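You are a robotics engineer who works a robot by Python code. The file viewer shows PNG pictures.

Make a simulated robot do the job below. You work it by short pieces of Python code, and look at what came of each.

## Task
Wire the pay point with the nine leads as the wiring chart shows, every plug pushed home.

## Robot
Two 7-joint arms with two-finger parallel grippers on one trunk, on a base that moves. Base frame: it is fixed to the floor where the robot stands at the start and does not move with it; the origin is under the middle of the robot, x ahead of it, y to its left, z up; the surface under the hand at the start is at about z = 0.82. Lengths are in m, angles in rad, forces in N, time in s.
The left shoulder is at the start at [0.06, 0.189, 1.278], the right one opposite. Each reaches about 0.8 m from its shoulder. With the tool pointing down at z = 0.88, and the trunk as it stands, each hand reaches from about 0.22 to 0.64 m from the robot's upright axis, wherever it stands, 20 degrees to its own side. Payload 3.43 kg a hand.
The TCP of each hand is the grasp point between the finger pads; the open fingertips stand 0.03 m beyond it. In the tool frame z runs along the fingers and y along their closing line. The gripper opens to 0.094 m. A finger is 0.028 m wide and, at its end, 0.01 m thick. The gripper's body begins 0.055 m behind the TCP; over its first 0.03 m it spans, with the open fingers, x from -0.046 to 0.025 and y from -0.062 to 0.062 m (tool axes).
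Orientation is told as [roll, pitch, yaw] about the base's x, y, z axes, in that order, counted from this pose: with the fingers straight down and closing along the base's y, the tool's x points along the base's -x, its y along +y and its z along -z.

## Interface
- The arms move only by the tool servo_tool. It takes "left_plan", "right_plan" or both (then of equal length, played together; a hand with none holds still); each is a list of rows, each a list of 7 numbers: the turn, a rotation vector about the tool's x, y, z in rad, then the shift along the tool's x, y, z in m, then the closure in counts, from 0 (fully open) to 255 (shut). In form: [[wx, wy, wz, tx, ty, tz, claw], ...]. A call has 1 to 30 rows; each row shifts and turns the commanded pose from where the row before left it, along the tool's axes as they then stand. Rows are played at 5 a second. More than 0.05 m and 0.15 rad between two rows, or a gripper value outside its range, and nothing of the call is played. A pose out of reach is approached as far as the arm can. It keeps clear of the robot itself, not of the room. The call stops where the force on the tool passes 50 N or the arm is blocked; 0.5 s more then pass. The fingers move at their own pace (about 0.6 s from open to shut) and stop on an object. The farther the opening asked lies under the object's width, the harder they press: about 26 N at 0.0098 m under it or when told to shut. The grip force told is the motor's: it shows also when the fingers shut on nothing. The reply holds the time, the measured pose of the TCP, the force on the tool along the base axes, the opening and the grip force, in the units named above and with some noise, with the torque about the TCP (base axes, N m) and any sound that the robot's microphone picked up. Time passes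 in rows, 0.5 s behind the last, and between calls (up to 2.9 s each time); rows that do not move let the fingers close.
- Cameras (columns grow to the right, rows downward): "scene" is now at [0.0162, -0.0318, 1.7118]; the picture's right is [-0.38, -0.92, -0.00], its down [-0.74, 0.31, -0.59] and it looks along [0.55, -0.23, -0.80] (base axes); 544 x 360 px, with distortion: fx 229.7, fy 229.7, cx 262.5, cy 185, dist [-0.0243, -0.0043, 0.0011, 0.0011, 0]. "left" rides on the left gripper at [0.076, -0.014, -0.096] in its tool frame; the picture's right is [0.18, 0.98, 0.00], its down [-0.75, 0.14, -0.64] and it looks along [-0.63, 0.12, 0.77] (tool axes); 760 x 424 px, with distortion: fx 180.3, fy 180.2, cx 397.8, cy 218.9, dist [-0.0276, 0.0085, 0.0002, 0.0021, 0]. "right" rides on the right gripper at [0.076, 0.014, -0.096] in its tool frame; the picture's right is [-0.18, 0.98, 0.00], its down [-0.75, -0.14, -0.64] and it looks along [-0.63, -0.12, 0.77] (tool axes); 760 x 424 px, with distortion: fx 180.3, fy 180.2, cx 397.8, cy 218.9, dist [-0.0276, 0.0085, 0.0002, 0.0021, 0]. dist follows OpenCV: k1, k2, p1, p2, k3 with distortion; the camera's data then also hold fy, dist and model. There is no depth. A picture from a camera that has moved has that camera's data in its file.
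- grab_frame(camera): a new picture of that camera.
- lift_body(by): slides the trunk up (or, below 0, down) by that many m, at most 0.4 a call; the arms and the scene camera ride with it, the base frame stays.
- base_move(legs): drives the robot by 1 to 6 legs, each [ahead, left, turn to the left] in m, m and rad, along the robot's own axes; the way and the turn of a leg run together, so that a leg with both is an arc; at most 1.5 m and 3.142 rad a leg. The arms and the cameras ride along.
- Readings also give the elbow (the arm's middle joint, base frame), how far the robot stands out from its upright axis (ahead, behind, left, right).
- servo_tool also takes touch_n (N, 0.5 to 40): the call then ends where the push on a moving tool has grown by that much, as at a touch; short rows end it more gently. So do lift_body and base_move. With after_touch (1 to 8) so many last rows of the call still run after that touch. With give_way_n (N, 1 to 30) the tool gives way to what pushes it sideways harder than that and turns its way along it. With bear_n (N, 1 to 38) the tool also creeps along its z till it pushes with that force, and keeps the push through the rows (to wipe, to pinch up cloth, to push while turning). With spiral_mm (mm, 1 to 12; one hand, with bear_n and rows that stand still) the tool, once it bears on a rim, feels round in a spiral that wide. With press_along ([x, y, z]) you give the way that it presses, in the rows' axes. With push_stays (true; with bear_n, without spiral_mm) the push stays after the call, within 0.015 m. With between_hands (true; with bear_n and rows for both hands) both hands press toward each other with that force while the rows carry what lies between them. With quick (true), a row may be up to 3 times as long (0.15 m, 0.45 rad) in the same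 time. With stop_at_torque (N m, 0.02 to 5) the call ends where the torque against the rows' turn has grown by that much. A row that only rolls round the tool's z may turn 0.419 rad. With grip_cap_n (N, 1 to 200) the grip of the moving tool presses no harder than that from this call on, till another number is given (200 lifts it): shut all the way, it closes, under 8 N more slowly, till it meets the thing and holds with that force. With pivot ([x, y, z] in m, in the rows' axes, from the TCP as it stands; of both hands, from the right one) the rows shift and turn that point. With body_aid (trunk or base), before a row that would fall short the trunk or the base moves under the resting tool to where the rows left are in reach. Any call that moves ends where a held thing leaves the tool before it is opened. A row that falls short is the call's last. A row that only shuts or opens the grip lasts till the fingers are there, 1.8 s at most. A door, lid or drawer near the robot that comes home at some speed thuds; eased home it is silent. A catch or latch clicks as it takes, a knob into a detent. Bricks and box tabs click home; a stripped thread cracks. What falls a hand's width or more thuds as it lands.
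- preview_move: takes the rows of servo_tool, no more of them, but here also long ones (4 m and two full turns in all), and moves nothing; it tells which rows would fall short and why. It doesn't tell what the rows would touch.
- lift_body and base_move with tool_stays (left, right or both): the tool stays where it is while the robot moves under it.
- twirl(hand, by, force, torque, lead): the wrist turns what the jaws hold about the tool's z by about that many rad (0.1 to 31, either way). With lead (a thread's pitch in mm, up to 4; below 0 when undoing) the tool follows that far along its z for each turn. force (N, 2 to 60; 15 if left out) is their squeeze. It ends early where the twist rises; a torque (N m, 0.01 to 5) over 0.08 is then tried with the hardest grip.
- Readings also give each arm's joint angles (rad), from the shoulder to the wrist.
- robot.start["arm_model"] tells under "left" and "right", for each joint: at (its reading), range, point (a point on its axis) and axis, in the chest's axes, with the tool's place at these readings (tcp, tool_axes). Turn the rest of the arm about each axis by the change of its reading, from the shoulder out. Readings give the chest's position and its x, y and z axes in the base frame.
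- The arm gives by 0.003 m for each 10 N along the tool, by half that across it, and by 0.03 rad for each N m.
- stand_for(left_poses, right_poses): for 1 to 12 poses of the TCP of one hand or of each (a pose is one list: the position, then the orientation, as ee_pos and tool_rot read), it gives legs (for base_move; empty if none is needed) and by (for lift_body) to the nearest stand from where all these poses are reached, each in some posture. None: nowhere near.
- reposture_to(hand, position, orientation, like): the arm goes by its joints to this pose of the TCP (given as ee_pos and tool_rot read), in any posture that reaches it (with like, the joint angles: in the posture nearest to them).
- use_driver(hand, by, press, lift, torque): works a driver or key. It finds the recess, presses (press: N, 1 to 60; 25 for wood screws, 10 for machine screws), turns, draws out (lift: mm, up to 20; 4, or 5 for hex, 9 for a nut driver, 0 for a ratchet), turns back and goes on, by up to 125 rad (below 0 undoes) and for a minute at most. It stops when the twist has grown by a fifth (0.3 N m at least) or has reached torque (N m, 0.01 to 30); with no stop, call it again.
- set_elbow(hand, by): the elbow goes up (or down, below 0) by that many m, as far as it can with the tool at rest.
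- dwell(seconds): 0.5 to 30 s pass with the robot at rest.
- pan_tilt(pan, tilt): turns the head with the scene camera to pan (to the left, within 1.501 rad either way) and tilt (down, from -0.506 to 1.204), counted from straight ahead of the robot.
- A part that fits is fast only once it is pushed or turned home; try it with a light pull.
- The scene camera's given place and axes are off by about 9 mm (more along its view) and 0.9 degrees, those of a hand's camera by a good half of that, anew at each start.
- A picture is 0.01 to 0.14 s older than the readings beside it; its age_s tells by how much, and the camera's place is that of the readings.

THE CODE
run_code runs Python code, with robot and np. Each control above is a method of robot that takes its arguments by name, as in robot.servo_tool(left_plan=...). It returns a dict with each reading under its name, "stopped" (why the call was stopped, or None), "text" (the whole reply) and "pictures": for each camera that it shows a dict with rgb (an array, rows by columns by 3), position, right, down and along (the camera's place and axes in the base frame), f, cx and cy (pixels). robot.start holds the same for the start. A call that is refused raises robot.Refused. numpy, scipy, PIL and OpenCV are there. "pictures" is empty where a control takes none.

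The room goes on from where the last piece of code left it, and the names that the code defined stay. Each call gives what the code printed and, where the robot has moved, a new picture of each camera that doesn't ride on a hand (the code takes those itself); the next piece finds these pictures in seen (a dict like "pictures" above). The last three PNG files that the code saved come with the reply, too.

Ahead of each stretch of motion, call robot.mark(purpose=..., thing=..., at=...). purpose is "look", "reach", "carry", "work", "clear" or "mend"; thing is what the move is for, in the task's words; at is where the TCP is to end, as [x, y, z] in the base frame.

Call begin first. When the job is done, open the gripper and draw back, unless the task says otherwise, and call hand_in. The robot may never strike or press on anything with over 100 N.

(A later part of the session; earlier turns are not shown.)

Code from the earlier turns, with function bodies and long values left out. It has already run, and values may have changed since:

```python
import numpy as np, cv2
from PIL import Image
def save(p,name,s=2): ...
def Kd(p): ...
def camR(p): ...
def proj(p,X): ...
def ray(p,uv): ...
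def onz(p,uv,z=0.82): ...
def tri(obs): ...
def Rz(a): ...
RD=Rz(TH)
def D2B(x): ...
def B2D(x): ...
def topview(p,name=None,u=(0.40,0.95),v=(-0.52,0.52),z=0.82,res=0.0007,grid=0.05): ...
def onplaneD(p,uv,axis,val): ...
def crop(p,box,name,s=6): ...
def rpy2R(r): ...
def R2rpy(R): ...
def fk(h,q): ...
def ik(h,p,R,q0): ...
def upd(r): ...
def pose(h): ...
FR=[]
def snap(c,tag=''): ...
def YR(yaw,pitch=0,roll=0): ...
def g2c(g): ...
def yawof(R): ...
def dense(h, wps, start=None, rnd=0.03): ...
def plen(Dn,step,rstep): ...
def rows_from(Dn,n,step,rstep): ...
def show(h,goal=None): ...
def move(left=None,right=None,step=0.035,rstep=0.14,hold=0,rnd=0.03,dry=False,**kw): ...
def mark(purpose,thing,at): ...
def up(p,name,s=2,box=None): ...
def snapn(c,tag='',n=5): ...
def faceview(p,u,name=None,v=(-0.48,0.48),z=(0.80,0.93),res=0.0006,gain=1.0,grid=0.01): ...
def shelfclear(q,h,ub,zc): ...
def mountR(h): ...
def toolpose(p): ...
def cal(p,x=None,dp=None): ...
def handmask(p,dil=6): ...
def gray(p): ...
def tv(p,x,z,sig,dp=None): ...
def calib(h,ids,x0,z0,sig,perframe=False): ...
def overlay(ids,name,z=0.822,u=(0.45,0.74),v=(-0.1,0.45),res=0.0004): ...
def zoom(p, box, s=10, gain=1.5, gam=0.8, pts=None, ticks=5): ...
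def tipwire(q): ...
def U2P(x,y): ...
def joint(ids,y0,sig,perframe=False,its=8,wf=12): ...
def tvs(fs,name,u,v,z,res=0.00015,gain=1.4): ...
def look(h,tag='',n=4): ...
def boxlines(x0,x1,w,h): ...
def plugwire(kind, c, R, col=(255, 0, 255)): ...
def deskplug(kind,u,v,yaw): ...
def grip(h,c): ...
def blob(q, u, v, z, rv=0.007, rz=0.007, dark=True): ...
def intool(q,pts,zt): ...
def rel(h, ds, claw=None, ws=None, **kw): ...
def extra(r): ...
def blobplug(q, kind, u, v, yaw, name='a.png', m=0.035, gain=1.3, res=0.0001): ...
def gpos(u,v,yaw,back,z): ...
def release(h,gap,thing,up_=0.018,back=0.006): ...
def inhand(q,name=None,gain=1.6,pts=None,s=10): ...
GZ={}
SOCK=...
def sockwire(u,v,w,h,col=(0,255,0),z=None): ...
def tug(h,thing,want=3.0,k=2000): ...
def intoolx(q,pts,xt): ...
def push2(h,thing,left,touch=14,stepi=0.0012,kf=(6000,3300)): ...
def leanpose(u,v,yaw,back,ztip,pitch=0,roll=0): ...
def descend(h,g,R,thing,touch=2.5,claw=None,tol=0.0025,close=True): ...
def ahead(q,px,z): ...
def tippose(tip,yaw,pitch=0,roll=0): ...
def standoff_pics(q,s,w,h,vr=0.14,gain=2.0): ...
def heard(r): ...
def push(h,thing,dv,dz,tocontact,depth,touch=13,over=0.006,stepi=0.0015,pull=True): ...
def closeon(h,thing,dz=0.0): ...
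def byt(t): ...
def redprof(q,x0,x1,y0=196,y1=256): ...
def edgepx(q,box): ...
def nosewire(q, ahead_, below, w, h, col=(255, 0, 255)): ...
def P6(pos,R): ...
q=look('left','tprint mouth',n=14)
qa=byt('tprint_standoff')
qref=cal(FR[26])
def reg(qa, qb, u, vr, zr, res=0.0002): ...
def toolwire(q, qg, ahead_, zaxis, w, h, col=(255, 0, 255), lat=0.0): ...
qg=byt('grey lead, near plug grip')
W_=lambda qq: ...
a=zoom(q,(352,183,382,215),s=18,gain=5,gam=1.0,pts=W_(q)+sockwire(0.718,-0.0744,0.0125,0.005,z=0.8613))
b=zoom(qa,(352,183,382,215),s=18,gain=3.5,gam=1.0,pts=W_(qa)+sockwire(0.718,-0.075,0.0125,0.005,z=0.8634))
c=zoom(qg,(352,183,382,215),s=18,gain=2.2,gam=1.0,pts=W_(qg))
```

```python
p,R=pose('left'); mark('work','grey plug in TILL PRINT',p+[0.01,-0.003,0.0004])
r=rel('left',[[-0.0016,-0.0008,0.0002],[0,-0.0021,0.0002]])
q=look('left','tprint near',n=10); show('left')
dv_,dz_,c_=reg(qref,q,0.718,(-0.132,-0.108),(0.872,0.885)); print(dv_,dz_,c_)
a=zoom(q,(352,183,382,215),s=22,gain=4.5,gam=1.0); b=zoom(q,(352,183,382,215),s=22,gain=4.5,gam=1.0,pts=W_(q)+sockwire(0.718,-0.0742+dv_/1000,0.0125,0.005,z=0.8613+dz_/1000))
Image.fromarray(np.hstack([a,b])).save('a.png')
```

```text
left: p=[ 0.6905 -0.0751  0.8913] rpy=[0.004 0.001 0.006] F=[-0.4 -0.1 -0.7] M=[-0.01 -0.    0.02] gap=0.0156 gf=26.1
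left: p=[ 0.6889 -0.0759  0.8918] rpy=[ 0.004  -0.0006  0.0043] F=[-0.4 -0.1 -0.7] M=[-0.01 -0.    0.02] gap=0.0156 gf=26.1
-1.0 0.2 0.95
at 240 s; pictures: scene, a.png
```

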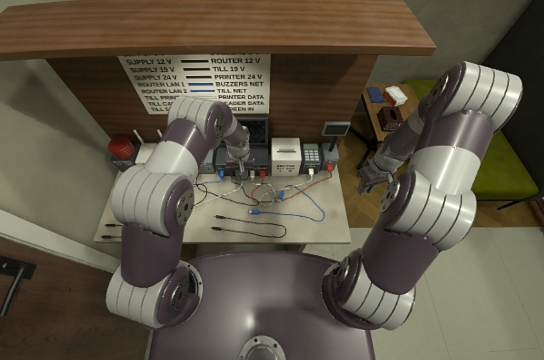

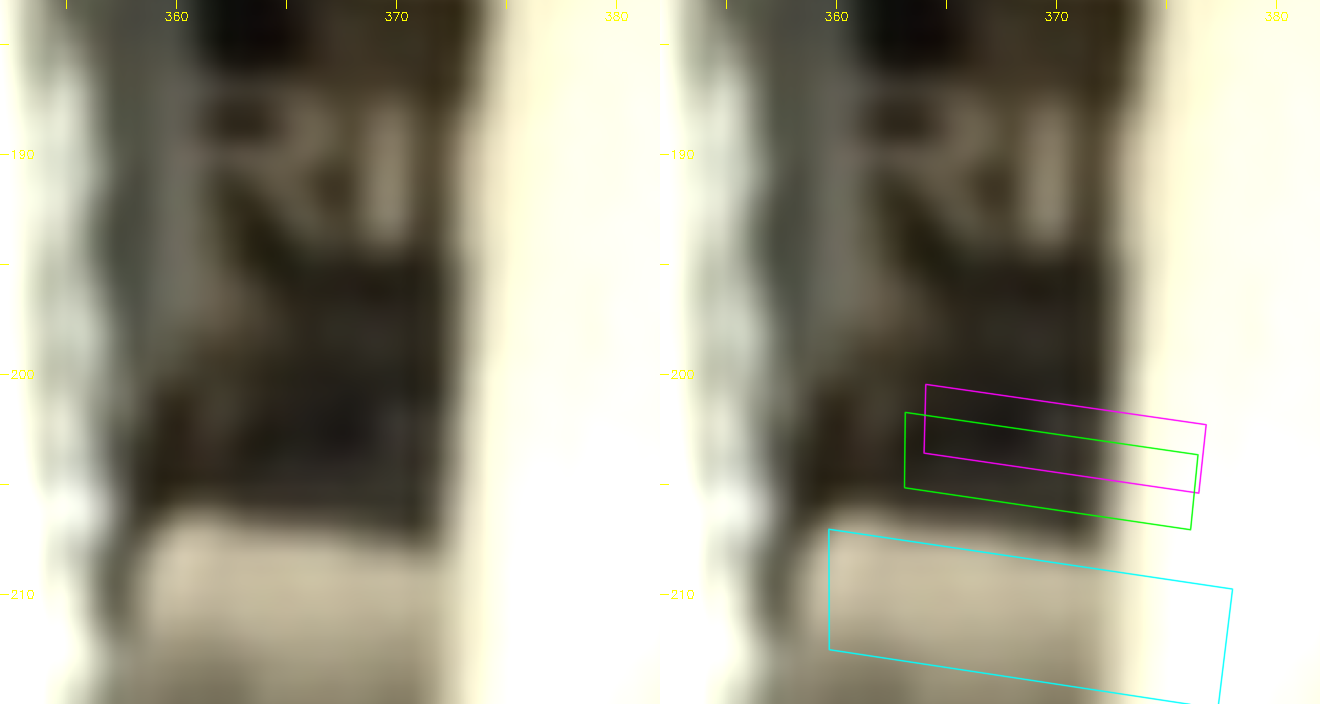

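```python
p,R=pose('left'); mark('work','grey plug in TILL PRINT',p+[0.009,0,0])
r=rel('left',[[0.0012,0.0002,-0.0003]]+[[0.0013,0,0]]*12,touch_n=14)
print('went',np.round((pose('left')[0]-p)*1000,1)); q=look('left','grey plug in TILL PRINT 2'); show('left')
if heard(r): tug('left','grey plug in TILL PRINT',want=2.5); q=look('left','grey tprint done'); show('left')
up(q,'a.png')
```

```text
>> stopped in row 13 (left hand): the force on the tool changed by as much as was asked; the commanded pose now lies on the row's line, as far along as the tool got | heard: snap | stopped in row 13 (left hand): the force on the tool changed by as much as was asked; the commanded pose now lies on the row's line, as far along as the tool got
left: p=[ 0.7002 -0.0736  0.8912] rpy=[0.006 0.011 0.003] F=[-2.4 -1.3  2. ] M=[ 0.01  0.03 -0.06] gap=0.0156 gf=26.0
went [11.3  2.3 -0.6]
left: p=[ 0.6984 -0.0736  0.8925] rpy=[0.0054 0.0093 0.0044] F=[-2.4 -1.3  2. ] M=[ 0.01  0.03 -0.06] gap=0.0156 gf=26.0
left: p=[ 0.6998 -0.0737  0.891 ] rpy=[0.008 0.    0.002] F=[ 2.1  3.  -0.9] M=[ 0.07 -0.05  0.02] gap=0.0156 gf=26.2
left: p=[ 0.6982 -0.0733  0.8921] rpy=[ 0.0087 -0.0019  0.0057] F=[ 2.1  3.  -0.9] M=[ 0.07 -0.05  0.02] gap=0.0156 gf=26.2
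at 244 s; pictures: scene, a.png
```

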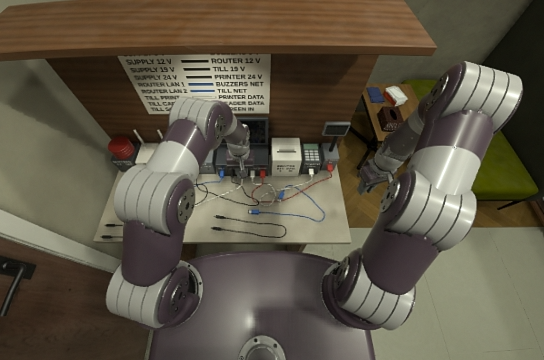

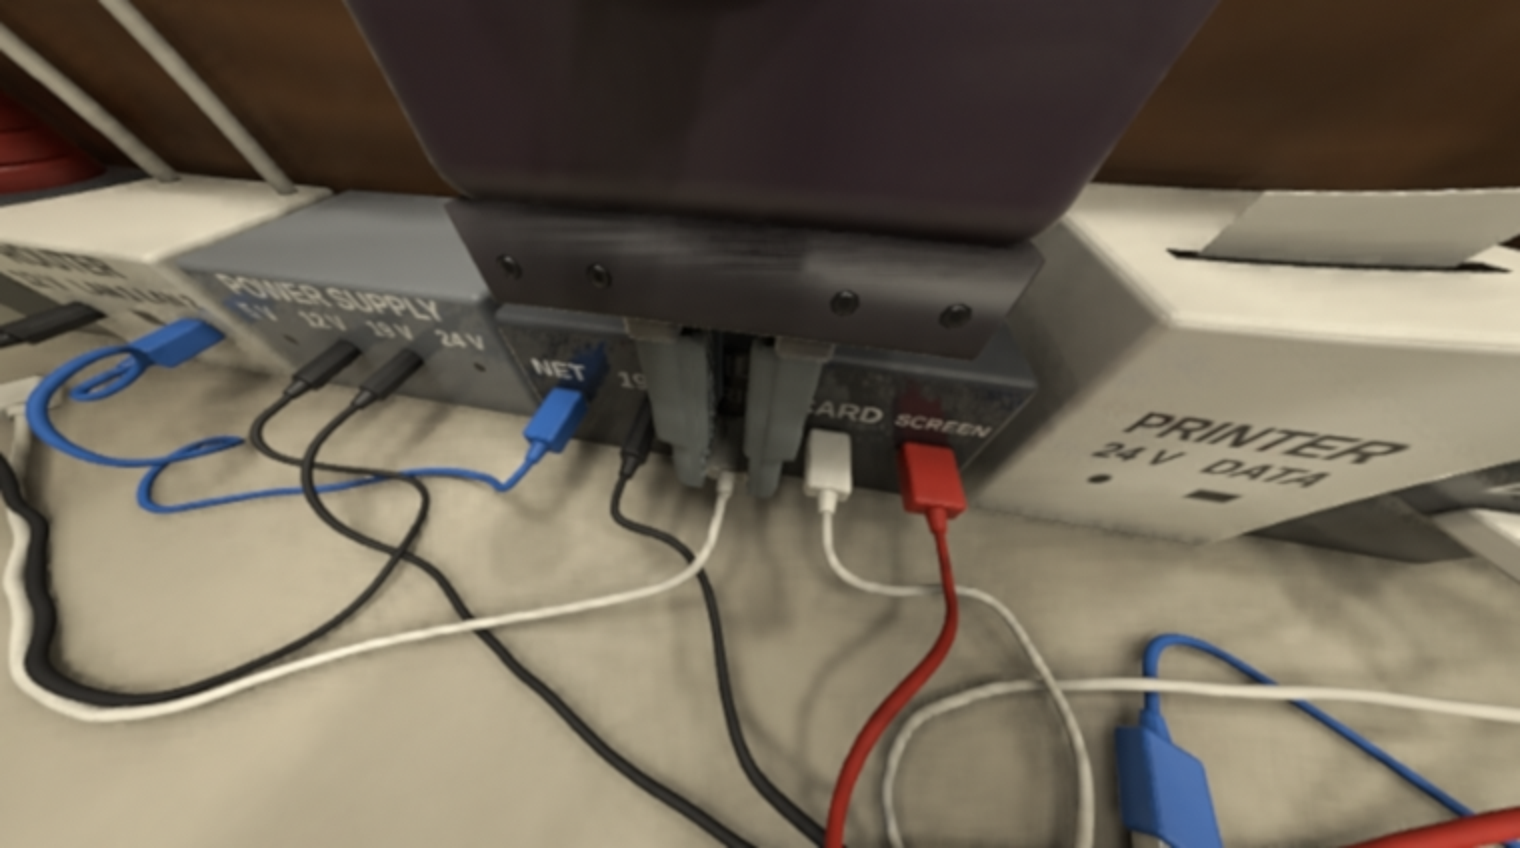

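```python
qs=snapn('scene',n=8)
a=topview(qs,None,u=(0.60,0.78),v=(0.26,0.46),z=0.826,res=0.00025,grid=0.02)
b=topview(qa,None,u=(0.60,0.78),v=(0.26,0.46),z=0.826,res=0.00025,grid=0.02)
Image.fromarray(np.clip(np.hstack([a*1.3,b*1.3]),0,255).astype(np.uint8)).save('a.png')
```

```text
at 244 s; pictures: a.png
```

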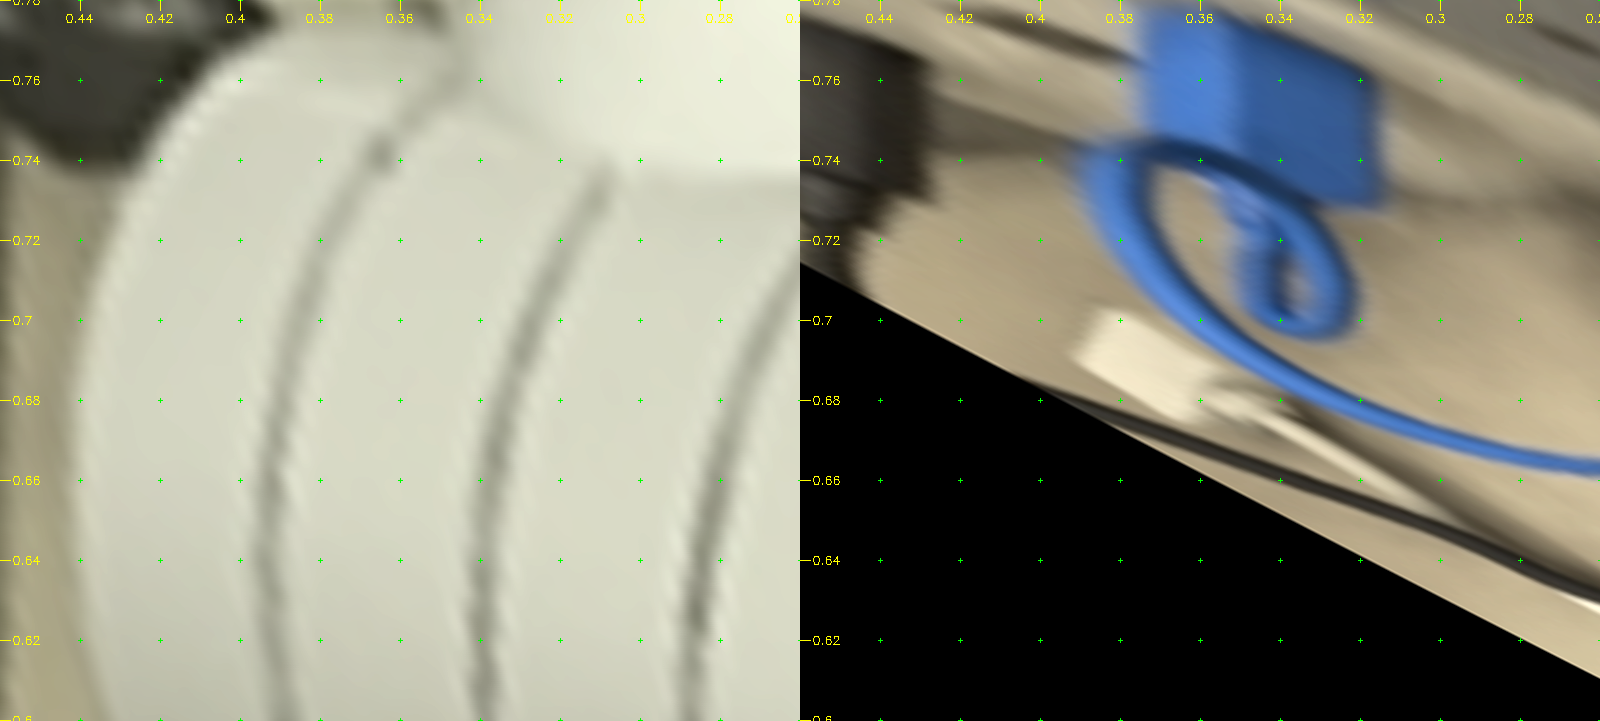

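```python
yw=1.0; PIT=-0.16; g,Rg=leanpose(0.688,0.370,yw,0.0055,0.8232,PIT); cL=g2c(0.0235)
w0=release('left',0.0235,'grey plug in TILL PRINT',up_=0.022)
WL=w0+[([0.665,-0.03,0.95],YR(0.1,-0.03),cL),([0.645,0.24,0.955],YR(0.8,-0.13),cL),(g+[-0.012,-0.018,0.075],Rg,cL),(g+[-0.002,-0.003,0.04],Rg,cL)]
mark('reach','grey lead, second plug',g)
r=move(left=WL,step=0.03,rnd=0.015)
ql=look('left','grey far hover'); show('left')
blobplug(ql,'usb',0.688,0.370,yw,'a.png',m=0.035,res=0.0001,gain=1.4)
up(ql,'b.png'); print(g,B2D(ql['T']))
```

```text
left: p=[0.6791 0.3584 0.8897] rpy=[-0.007 -0.161  1.001] F=[ 0.1 -0.5  0.1] M=[ 0.   -0.01  0.03] gap=0.0231 gf=0.0 err_mm=[-1.4  0.  -3.1]
left: p=[0.6798 0.3582 0.8899] rpy=[-0.0073 -0.161   0.9994] F=[ 0.1 -0.5  0.1] M=[ 0.   -0.01  0.03] gap=0.0231 gf=0.0
[0.6824 0.3614 0.8528] [0.6798 0.3582 0.8899]
at 250 s; pictures: scene, a.png, b.png
```

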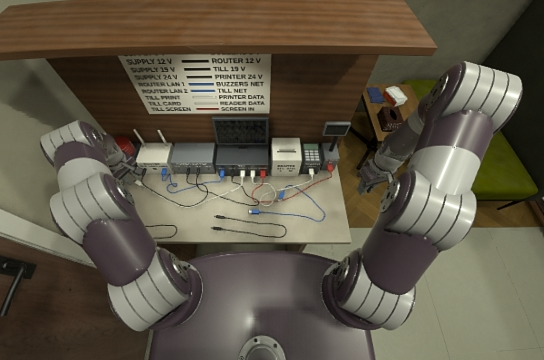

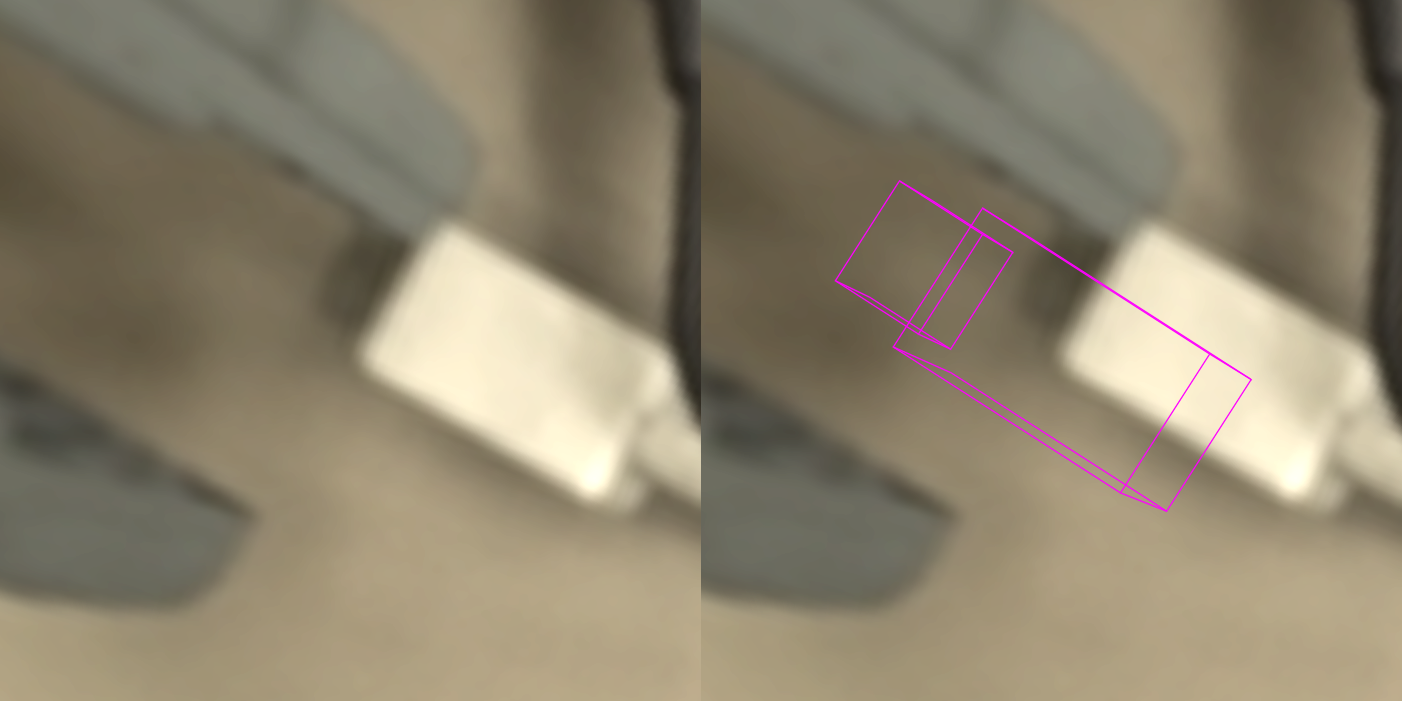

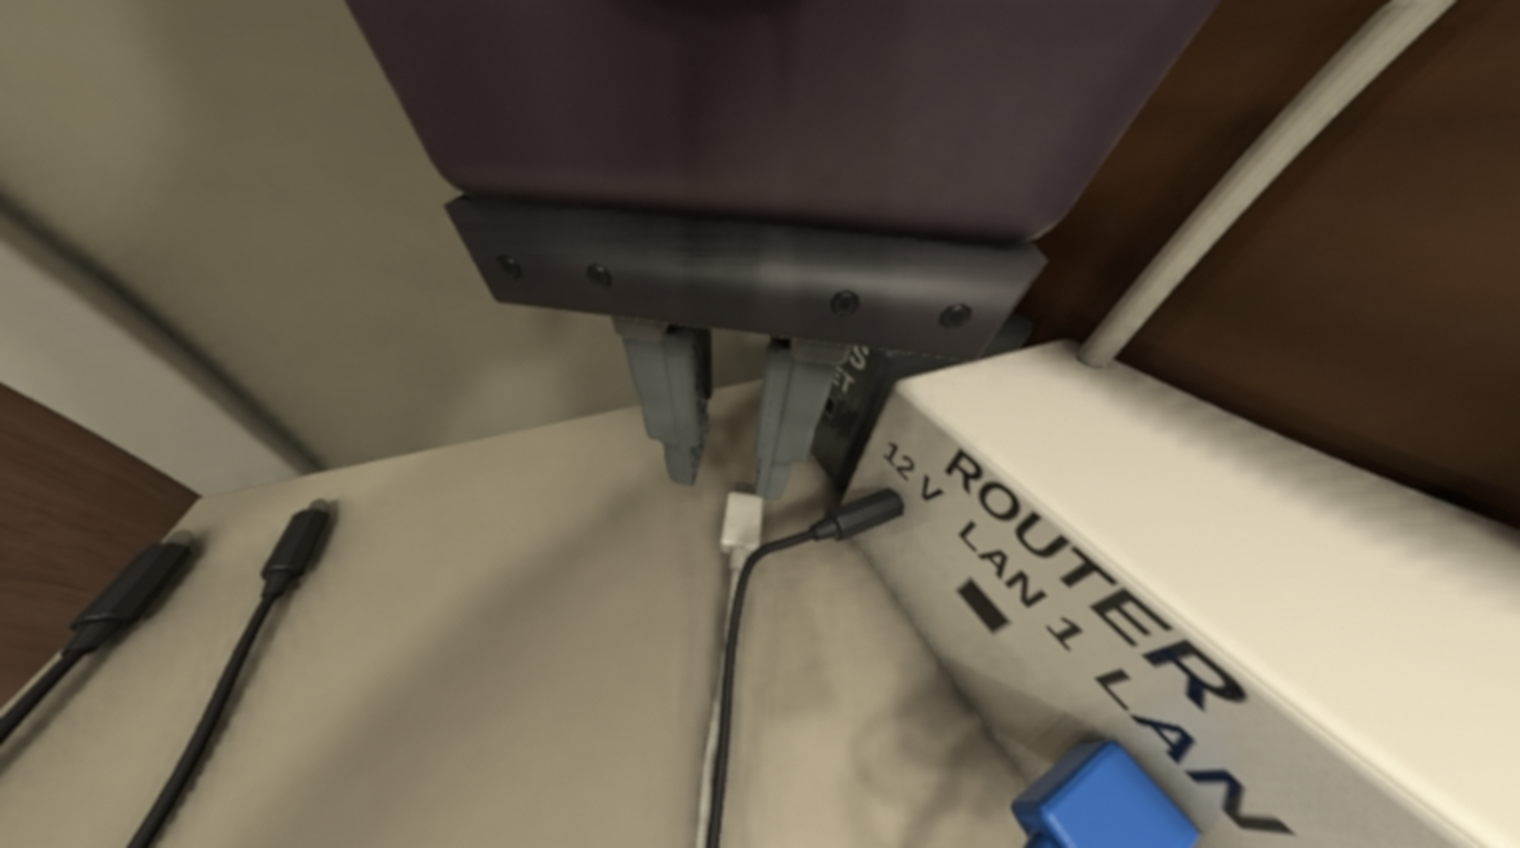

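```python
PIT=-0.08; g,Rg=tippose([0.686,0.3524,0.8228],1.27,PIT); print(g)
mark('reach','grey lead, second plug',g)
r=move(left=[(g+[0,0.002,0.032],Rg,g2c(0.0245)),(g+[0,0.001,0.022],Rg,g2c(0.0245))],step=0.012,rstep=0.1,rnd=0.004)
ql=look('left','grey far hover2'); show('left')
blobplug(ql,'usb',0.6868,0.3535,1.03,'a.png',m=0.035,res=0.0001,gain=1.4)
Image.fromarray(zoom(ql,(320,170,470,290),s=8,gain=1.6)).save('b.png')
```

```text
[0.6853 0.3501 0.8527]
left: p=[0.6842 0.3481 0.8741] rpy=[ 0.003 -0.074  1.275] F=[-0.9  0.2 -0.1] M=[-0.04 -0.01 -0.02] gap=0.0244 gf=0.0 err_mm=[-1.1 -3.  -0.6]
left: p=[0.685  0.3487 0.8759] rpy=[ 0.0036 -0.0763  1.2743] F=[-0.9  0.2 -0.1] M=[-0.04 -0.01 -0.02] gap=0.0244 gf=0.0
at 251 s; pictures: scene, a.png, b.png
```

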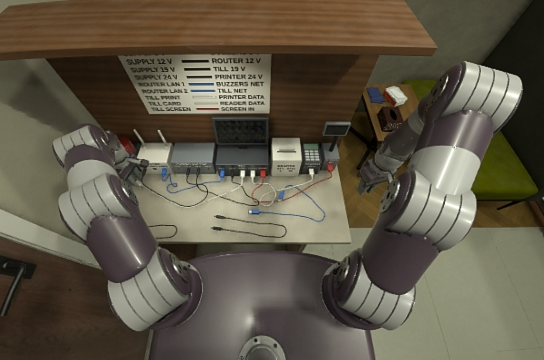

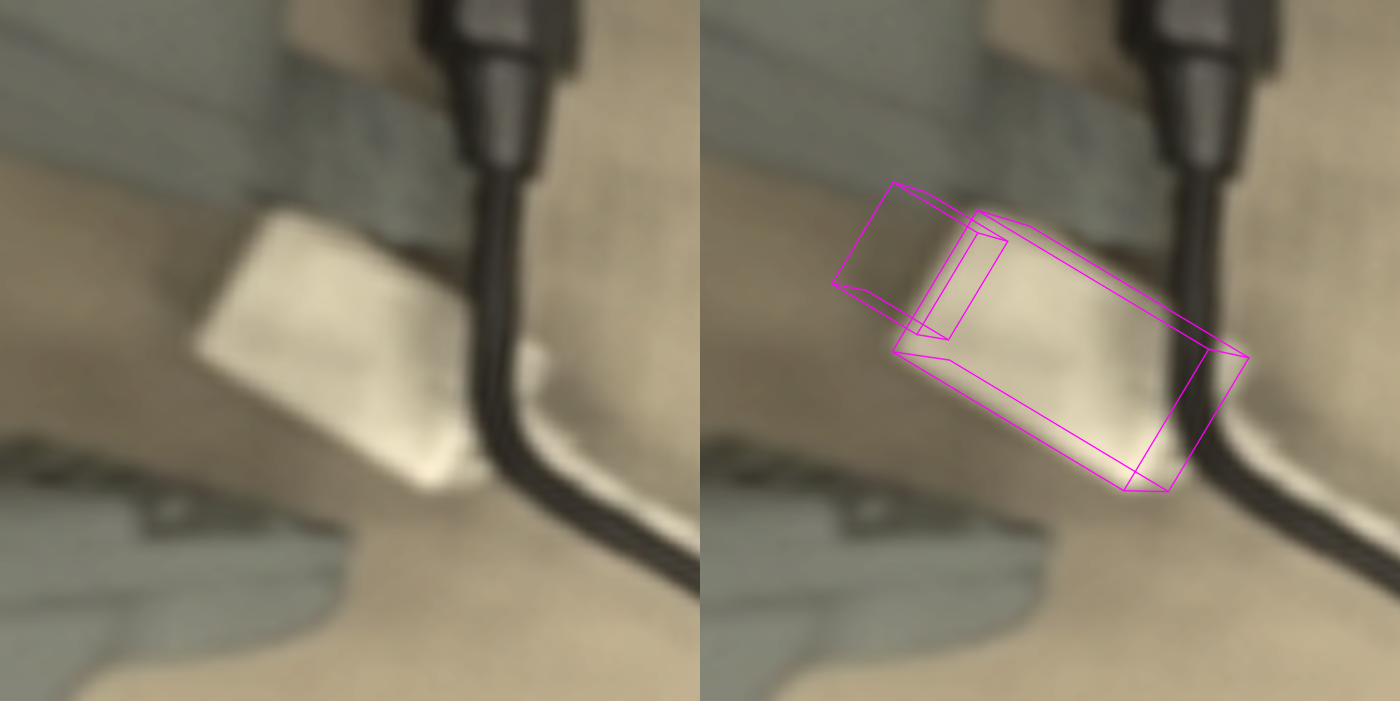

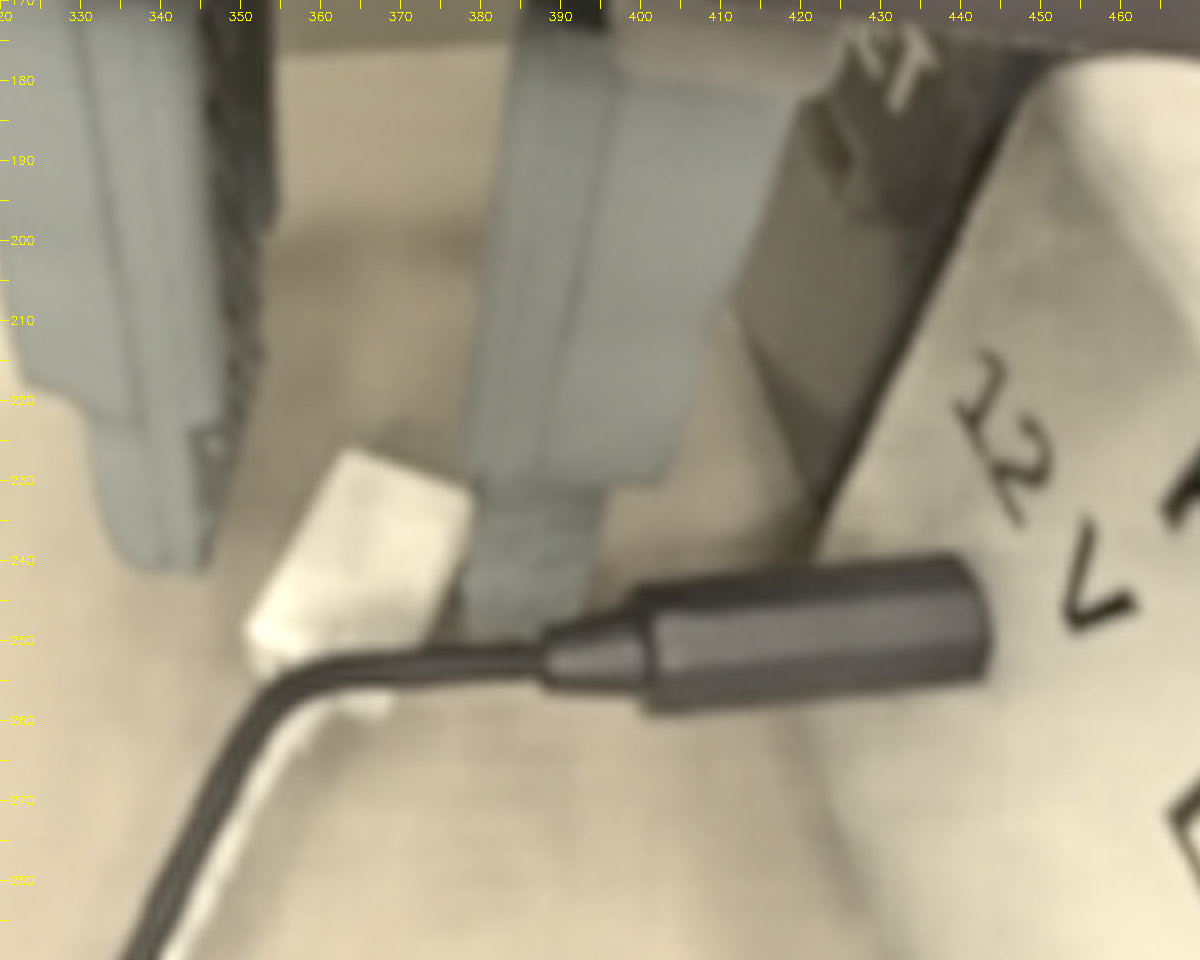

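```python
g=np.array([0.6853,0.3504,0.8530])
q0,q1=descend('left',g,Rg,'grey lead, second plug')
Image.fromarray(np.hstack([inhand(q0,gain=1.4),inhand(q1,gain=1.4)])).save('a.png')
```

```text
left: p=[0.6868 0.352  0.8524] rpy=[ 0.003 -0.08   1.266] F=[-0.1  0.6 -0.1] M=[-0.01 -0.   -0.03] gap=0.0244 gf=0.0 err_mm=[ 1.5  1.6 -0.6]
left: p=[0.6859 0.3502 0.8518] rpy=[-0.0004 -0.0818  1.2655] F=[-0.1  0.6 -0.1] M=[-0.01 -0.   -0.03] gap=0.0244 gf=0.0
left: p=[0.6869 0.352  0.8524] rpy=[ 0.003 -0.08   1.266] F=[0.3 0.3 0. ] M=[ 0.02 -0.01  0.04] gap=0.0159 gf=26.0
left: p=[0.6859 0.3501 0.8518] rpy=[ 0.0005 -0.0812  1.2654] F=[0.3 0.3 0. ] M=[ 0.02 -0.01  0.04] gap=0.0159 gf=26.0
grasp z 0.8521038601510076 goal 0.853
at 253 s; pictures: scene, a.png
```

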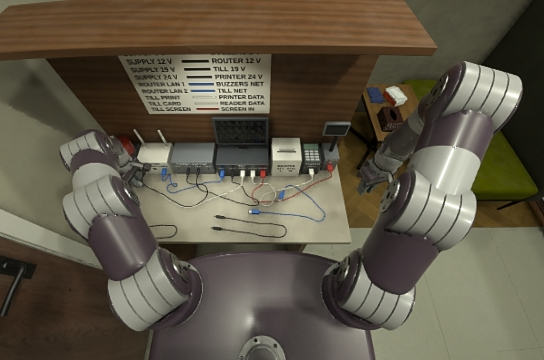

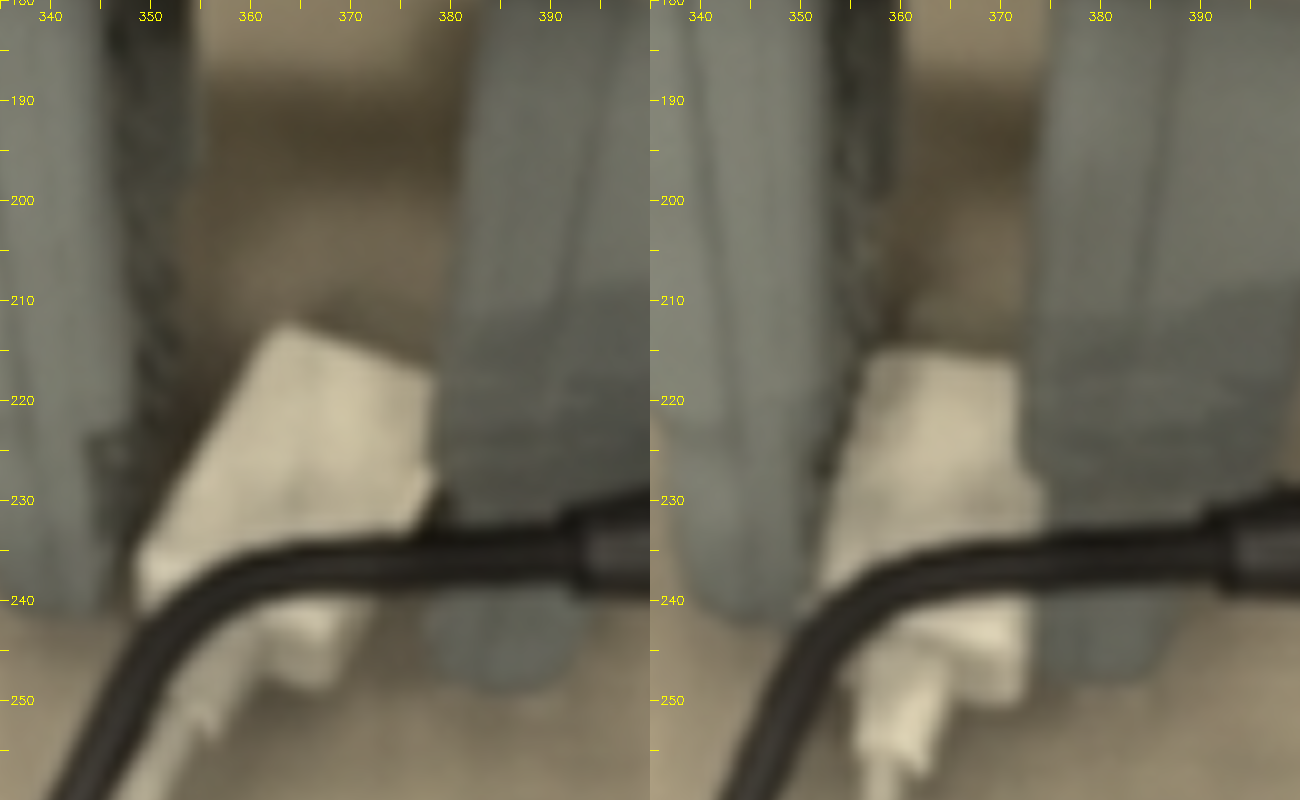

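```python
qg=q1; ah=ahead(qg,[(365,215.3)],0.828)[0]; print('body front',ah)
SOCK['pdata']=(0.7175,-0.2635); SOCK['p24']=(0.7175,-0.2235)
p,R=pose('left'); u,v=SOCK['pdata']; Tz=GZ['left']+0.0375; T=np.array([u-ah[0]-0.0095-0.009,v+0.0003,Tz])
WL=[(p+[-0.014,0.008,0.012],R,255),([0.635,0.35,0.895],YR(1.2,PIT),255),([0.60,0.27,0.96],YR(0.95,PIT),255),([0.635,0.0,0.985],YR(0.35,PIT),255),([0.65,-0.235,0.945],YR(0.03,PIT),255),([T[0]-0.016,T[1],Tz+0.004],YR(0,PIT),255),(T,YR(0,PIT),255)]
P_=robot.preview_move(left_plan=rows_from(dense('left',WL+[(T+[0.022,0,0],YR(0,PIT),255)],rnd=0.015),28,0.03,0.14)); print(P_['text'])
if 'every row is in reach' in P_['text']:
    mark('carry','grey lead to PRINTER DATA',T)
    r=move(left=WL,step=0.028,rnd=0.015)
    q=look('left','pdata_standoff'); show('left')
    standoff_pics(q,'pdata',0.0125,0.005,vr=0.13,gain=1.3)
```

```text
body front [ 0.0138  0.0019 -0.0238]
every row is in reach
left: p=[ 0.6882 -0.2612  0.8894] rpy=[ 0.    -0.082  0.004] F=[-0.1  0.6 -0.6] M=[ 0.   -0.03  0.04] gap=0.0159 gf=25.4 err_mm=[ 3.   2.  -0.2]
left: p=[ 0.6862 -0.2613  0.8896] rpy=[-0.0012 -0.0826  0.0048] F=[-0.1  0.6 -0.6] M=[ 0.   -0.03  0.04] gap=0.0159 gf=25.4
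at 261 s; pictures: scene, a.png, b.png, c.png
```

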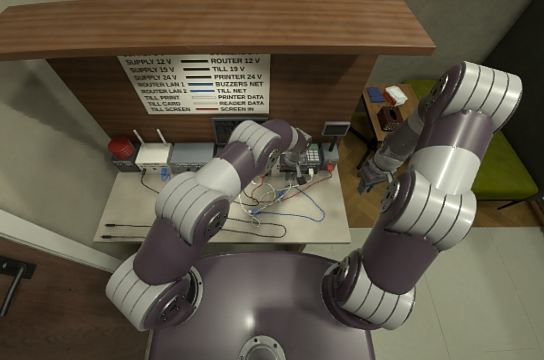

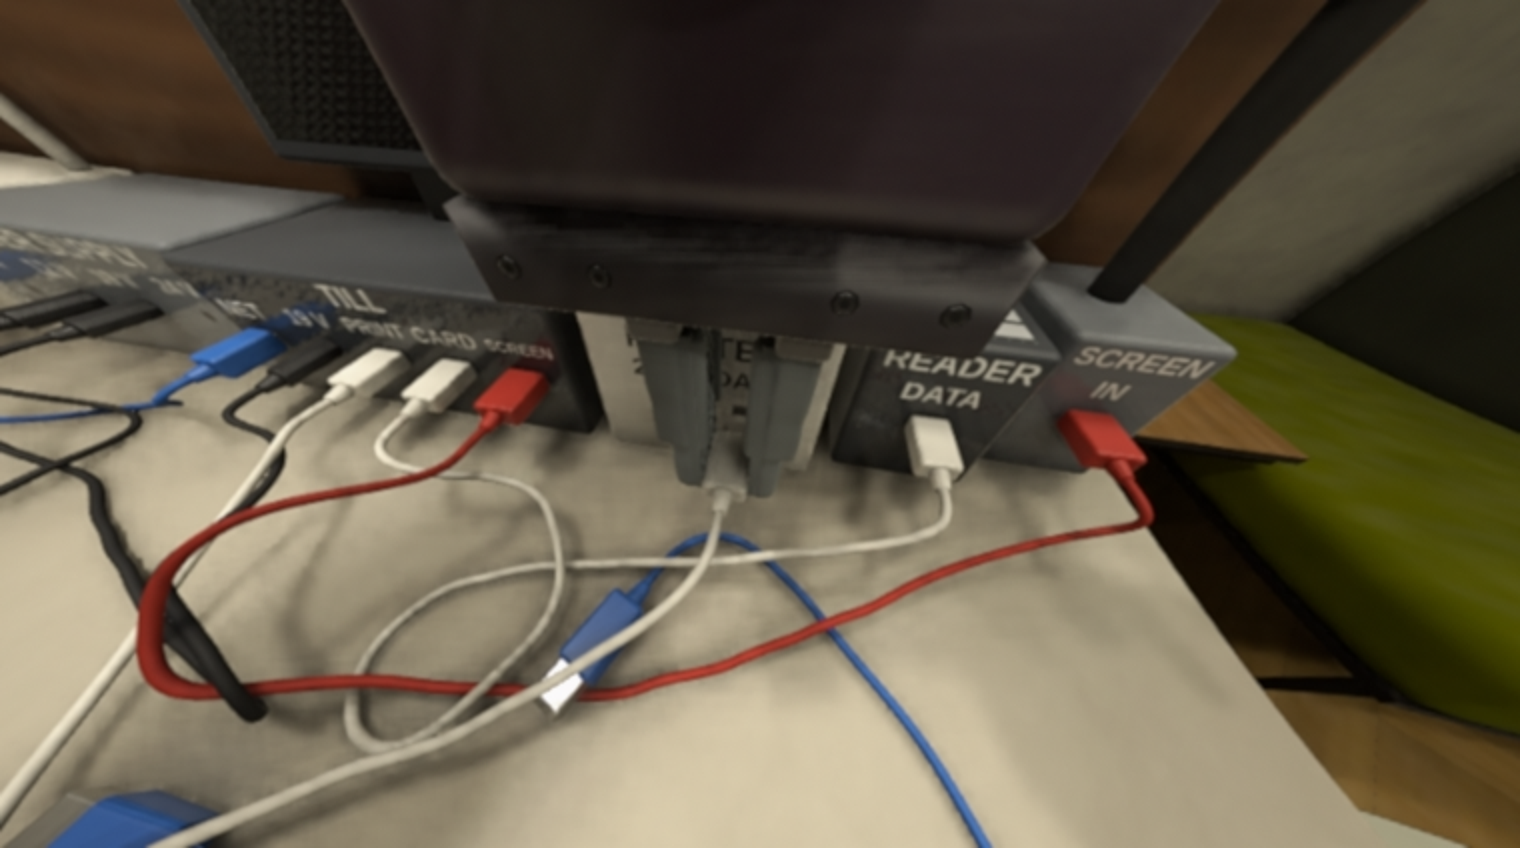

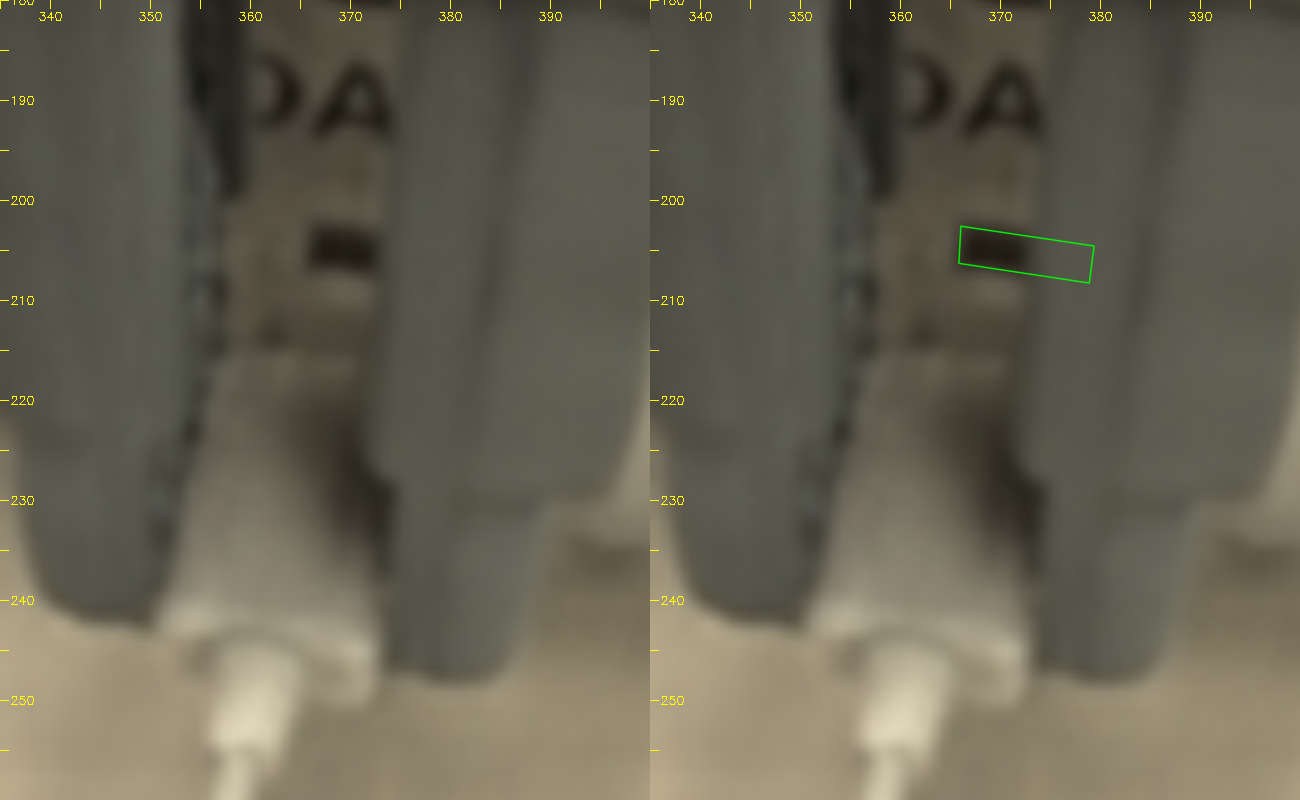

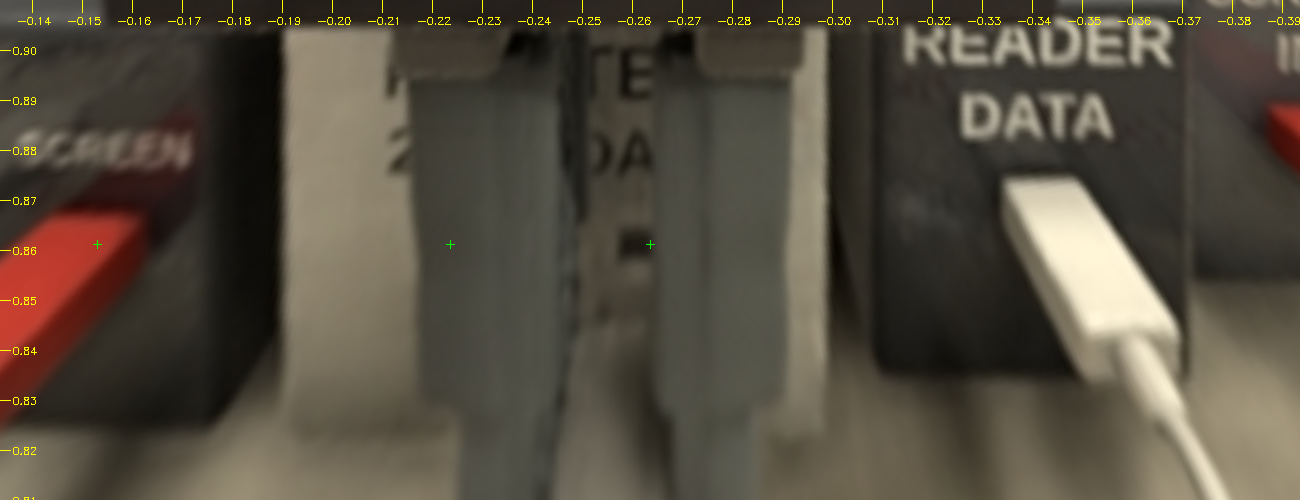

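```python
def toolpt(q,px,ytool):
    d=ray(q,U2P(*px))[0]; o=q['R'].T@(q['position']-q['T']); dd=q['R'].T@d; t=(ytool-o[1])/dd[1]; return o+dd*t
qq=byt('grey far hover2')
for px in [(354.5,180),(354.5,196),(353,200),(352.5,213),(350,222),(346.5,240)]: print(px,np.round(toolpt(qq,px,0.0122),4))
p,R=pose('left'); mark('work','grey plug in PRINTER DATA',p+[0.0175,-0.0022,0.0003])
r=rel('left',[[0.0028,-0.0012,0.0002]]*2,touch_n=5)
q=look('left','pdata near',n=8); show('left')
W_=lambda qq:toolwire(qq,qg,0.0138+0.009,0.824,0.012,0.0045,lat=0.0005)+toolwire(qq,qg,0.0138,0.824,0.0165,0.008,(0,255,255),lat=0.0005)
a=zoom(q,(350,190,382,222),s=20,gain=2.5,gam=1.0); b=zoom(q,(350,190,382,222),s=20,gain=2.5,gam=1.0,pts=W_(q)+sockwire(0.7175,-0.2635,0.0125,0.005,z=0.8613))
Image.fromarray(np.hstack([a,b])).save('a.png')
```

```text
(354.5, 180) [-0.0208  0.0122 -0.0059]
(354.5, 196) [-0.0188  0.0122  0.01  ]
(353, 200) [-0.0132  0.0122  0.0088]
(352.5, 213) [-0.0094  0.0122  0.021 ]
(350, 222) [-0.0001  0.0122  0.0209]
(346.5, 240) [0.0132 0.0122 0.0265]
left: p=[ 0.6925 -0.2633  0.8898] rpy=[-0.002 -0.082  0.005] F=[-0.2  0.4  0.7] M=[ 0.01 -0.01  0.02] gap=0.0159 gf=25.7
left: p=[ 0.6913 -0.2643  0.8899] rpy=[ 0.0007 -0.0824  0.0059] F=[-0.2  0.4  0.7] M=[ 0.01 -0.01  0.02] gap=0.0159 gf=25.7
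at 261 s; pictures: scene, a.png
```

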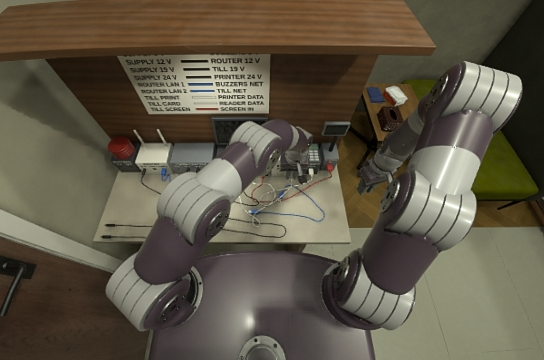

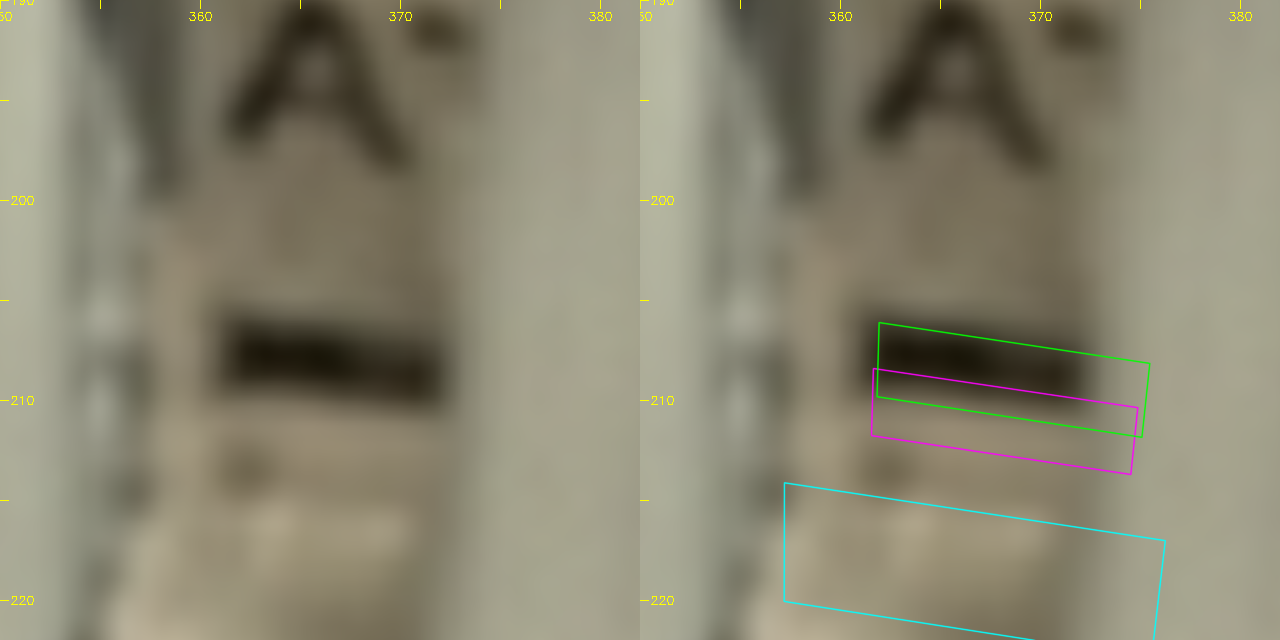

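```python
p,R=pose('left'); mark('work','grey plug in PRINTER DATA',p+[0.012,0.0007,0])
r=rel('left',[[0.0012,0.0007,0.0002]]+[[0.0013,0,0]]*14,touch_n=14)
print('went',np.round((pose('left')[0]-p)*1000,1)); q=look('left','grey plug in PRINTER DATA'); show('left')
if heard(r): tug('left','grey plug in PRINTER DATA',want=2.5); q=look('left','grey pdata done'); show('left')
Image.fromarray(zoom(q,(340,180,400,260),s=12,gain=2.5,gam=1.0)).save('a.png')
qs=snapn('scene',n=6); qr=look('right','pdata from right'); up(qr,'b.png')
```

```text
>> stopped in row 12 (left hand): the force on the tool changed by as much as was asked; the commanded pose now lies on the row's line, as far along as the tool got | stopped in row 12 (left hand): the force on the tool changed by as much as was asked; the commanded pose now lies on the row's line, as far along as the tool got
left: p=[ 0.7017 -0.2639  0.891 ] rpy=[ 0.002 -0.072 -0.002] F=[-3.7 -0.4  0.4] M=[-0.03  0.13 -0.08] gap=0.0158 gf=25.7
went [10.4  0.4  1.1]
left: p=[ 0.7011 -0.2639  0.8896] rpy=[ 0.0037 -0.0726 -0.0015] F=[-3.7 -0.4  0.4] M=[-0.03  0.13 -0.08] gap=0.0158 gf=25.7
at 264 s; pictures: scene, a.png, b.png
```

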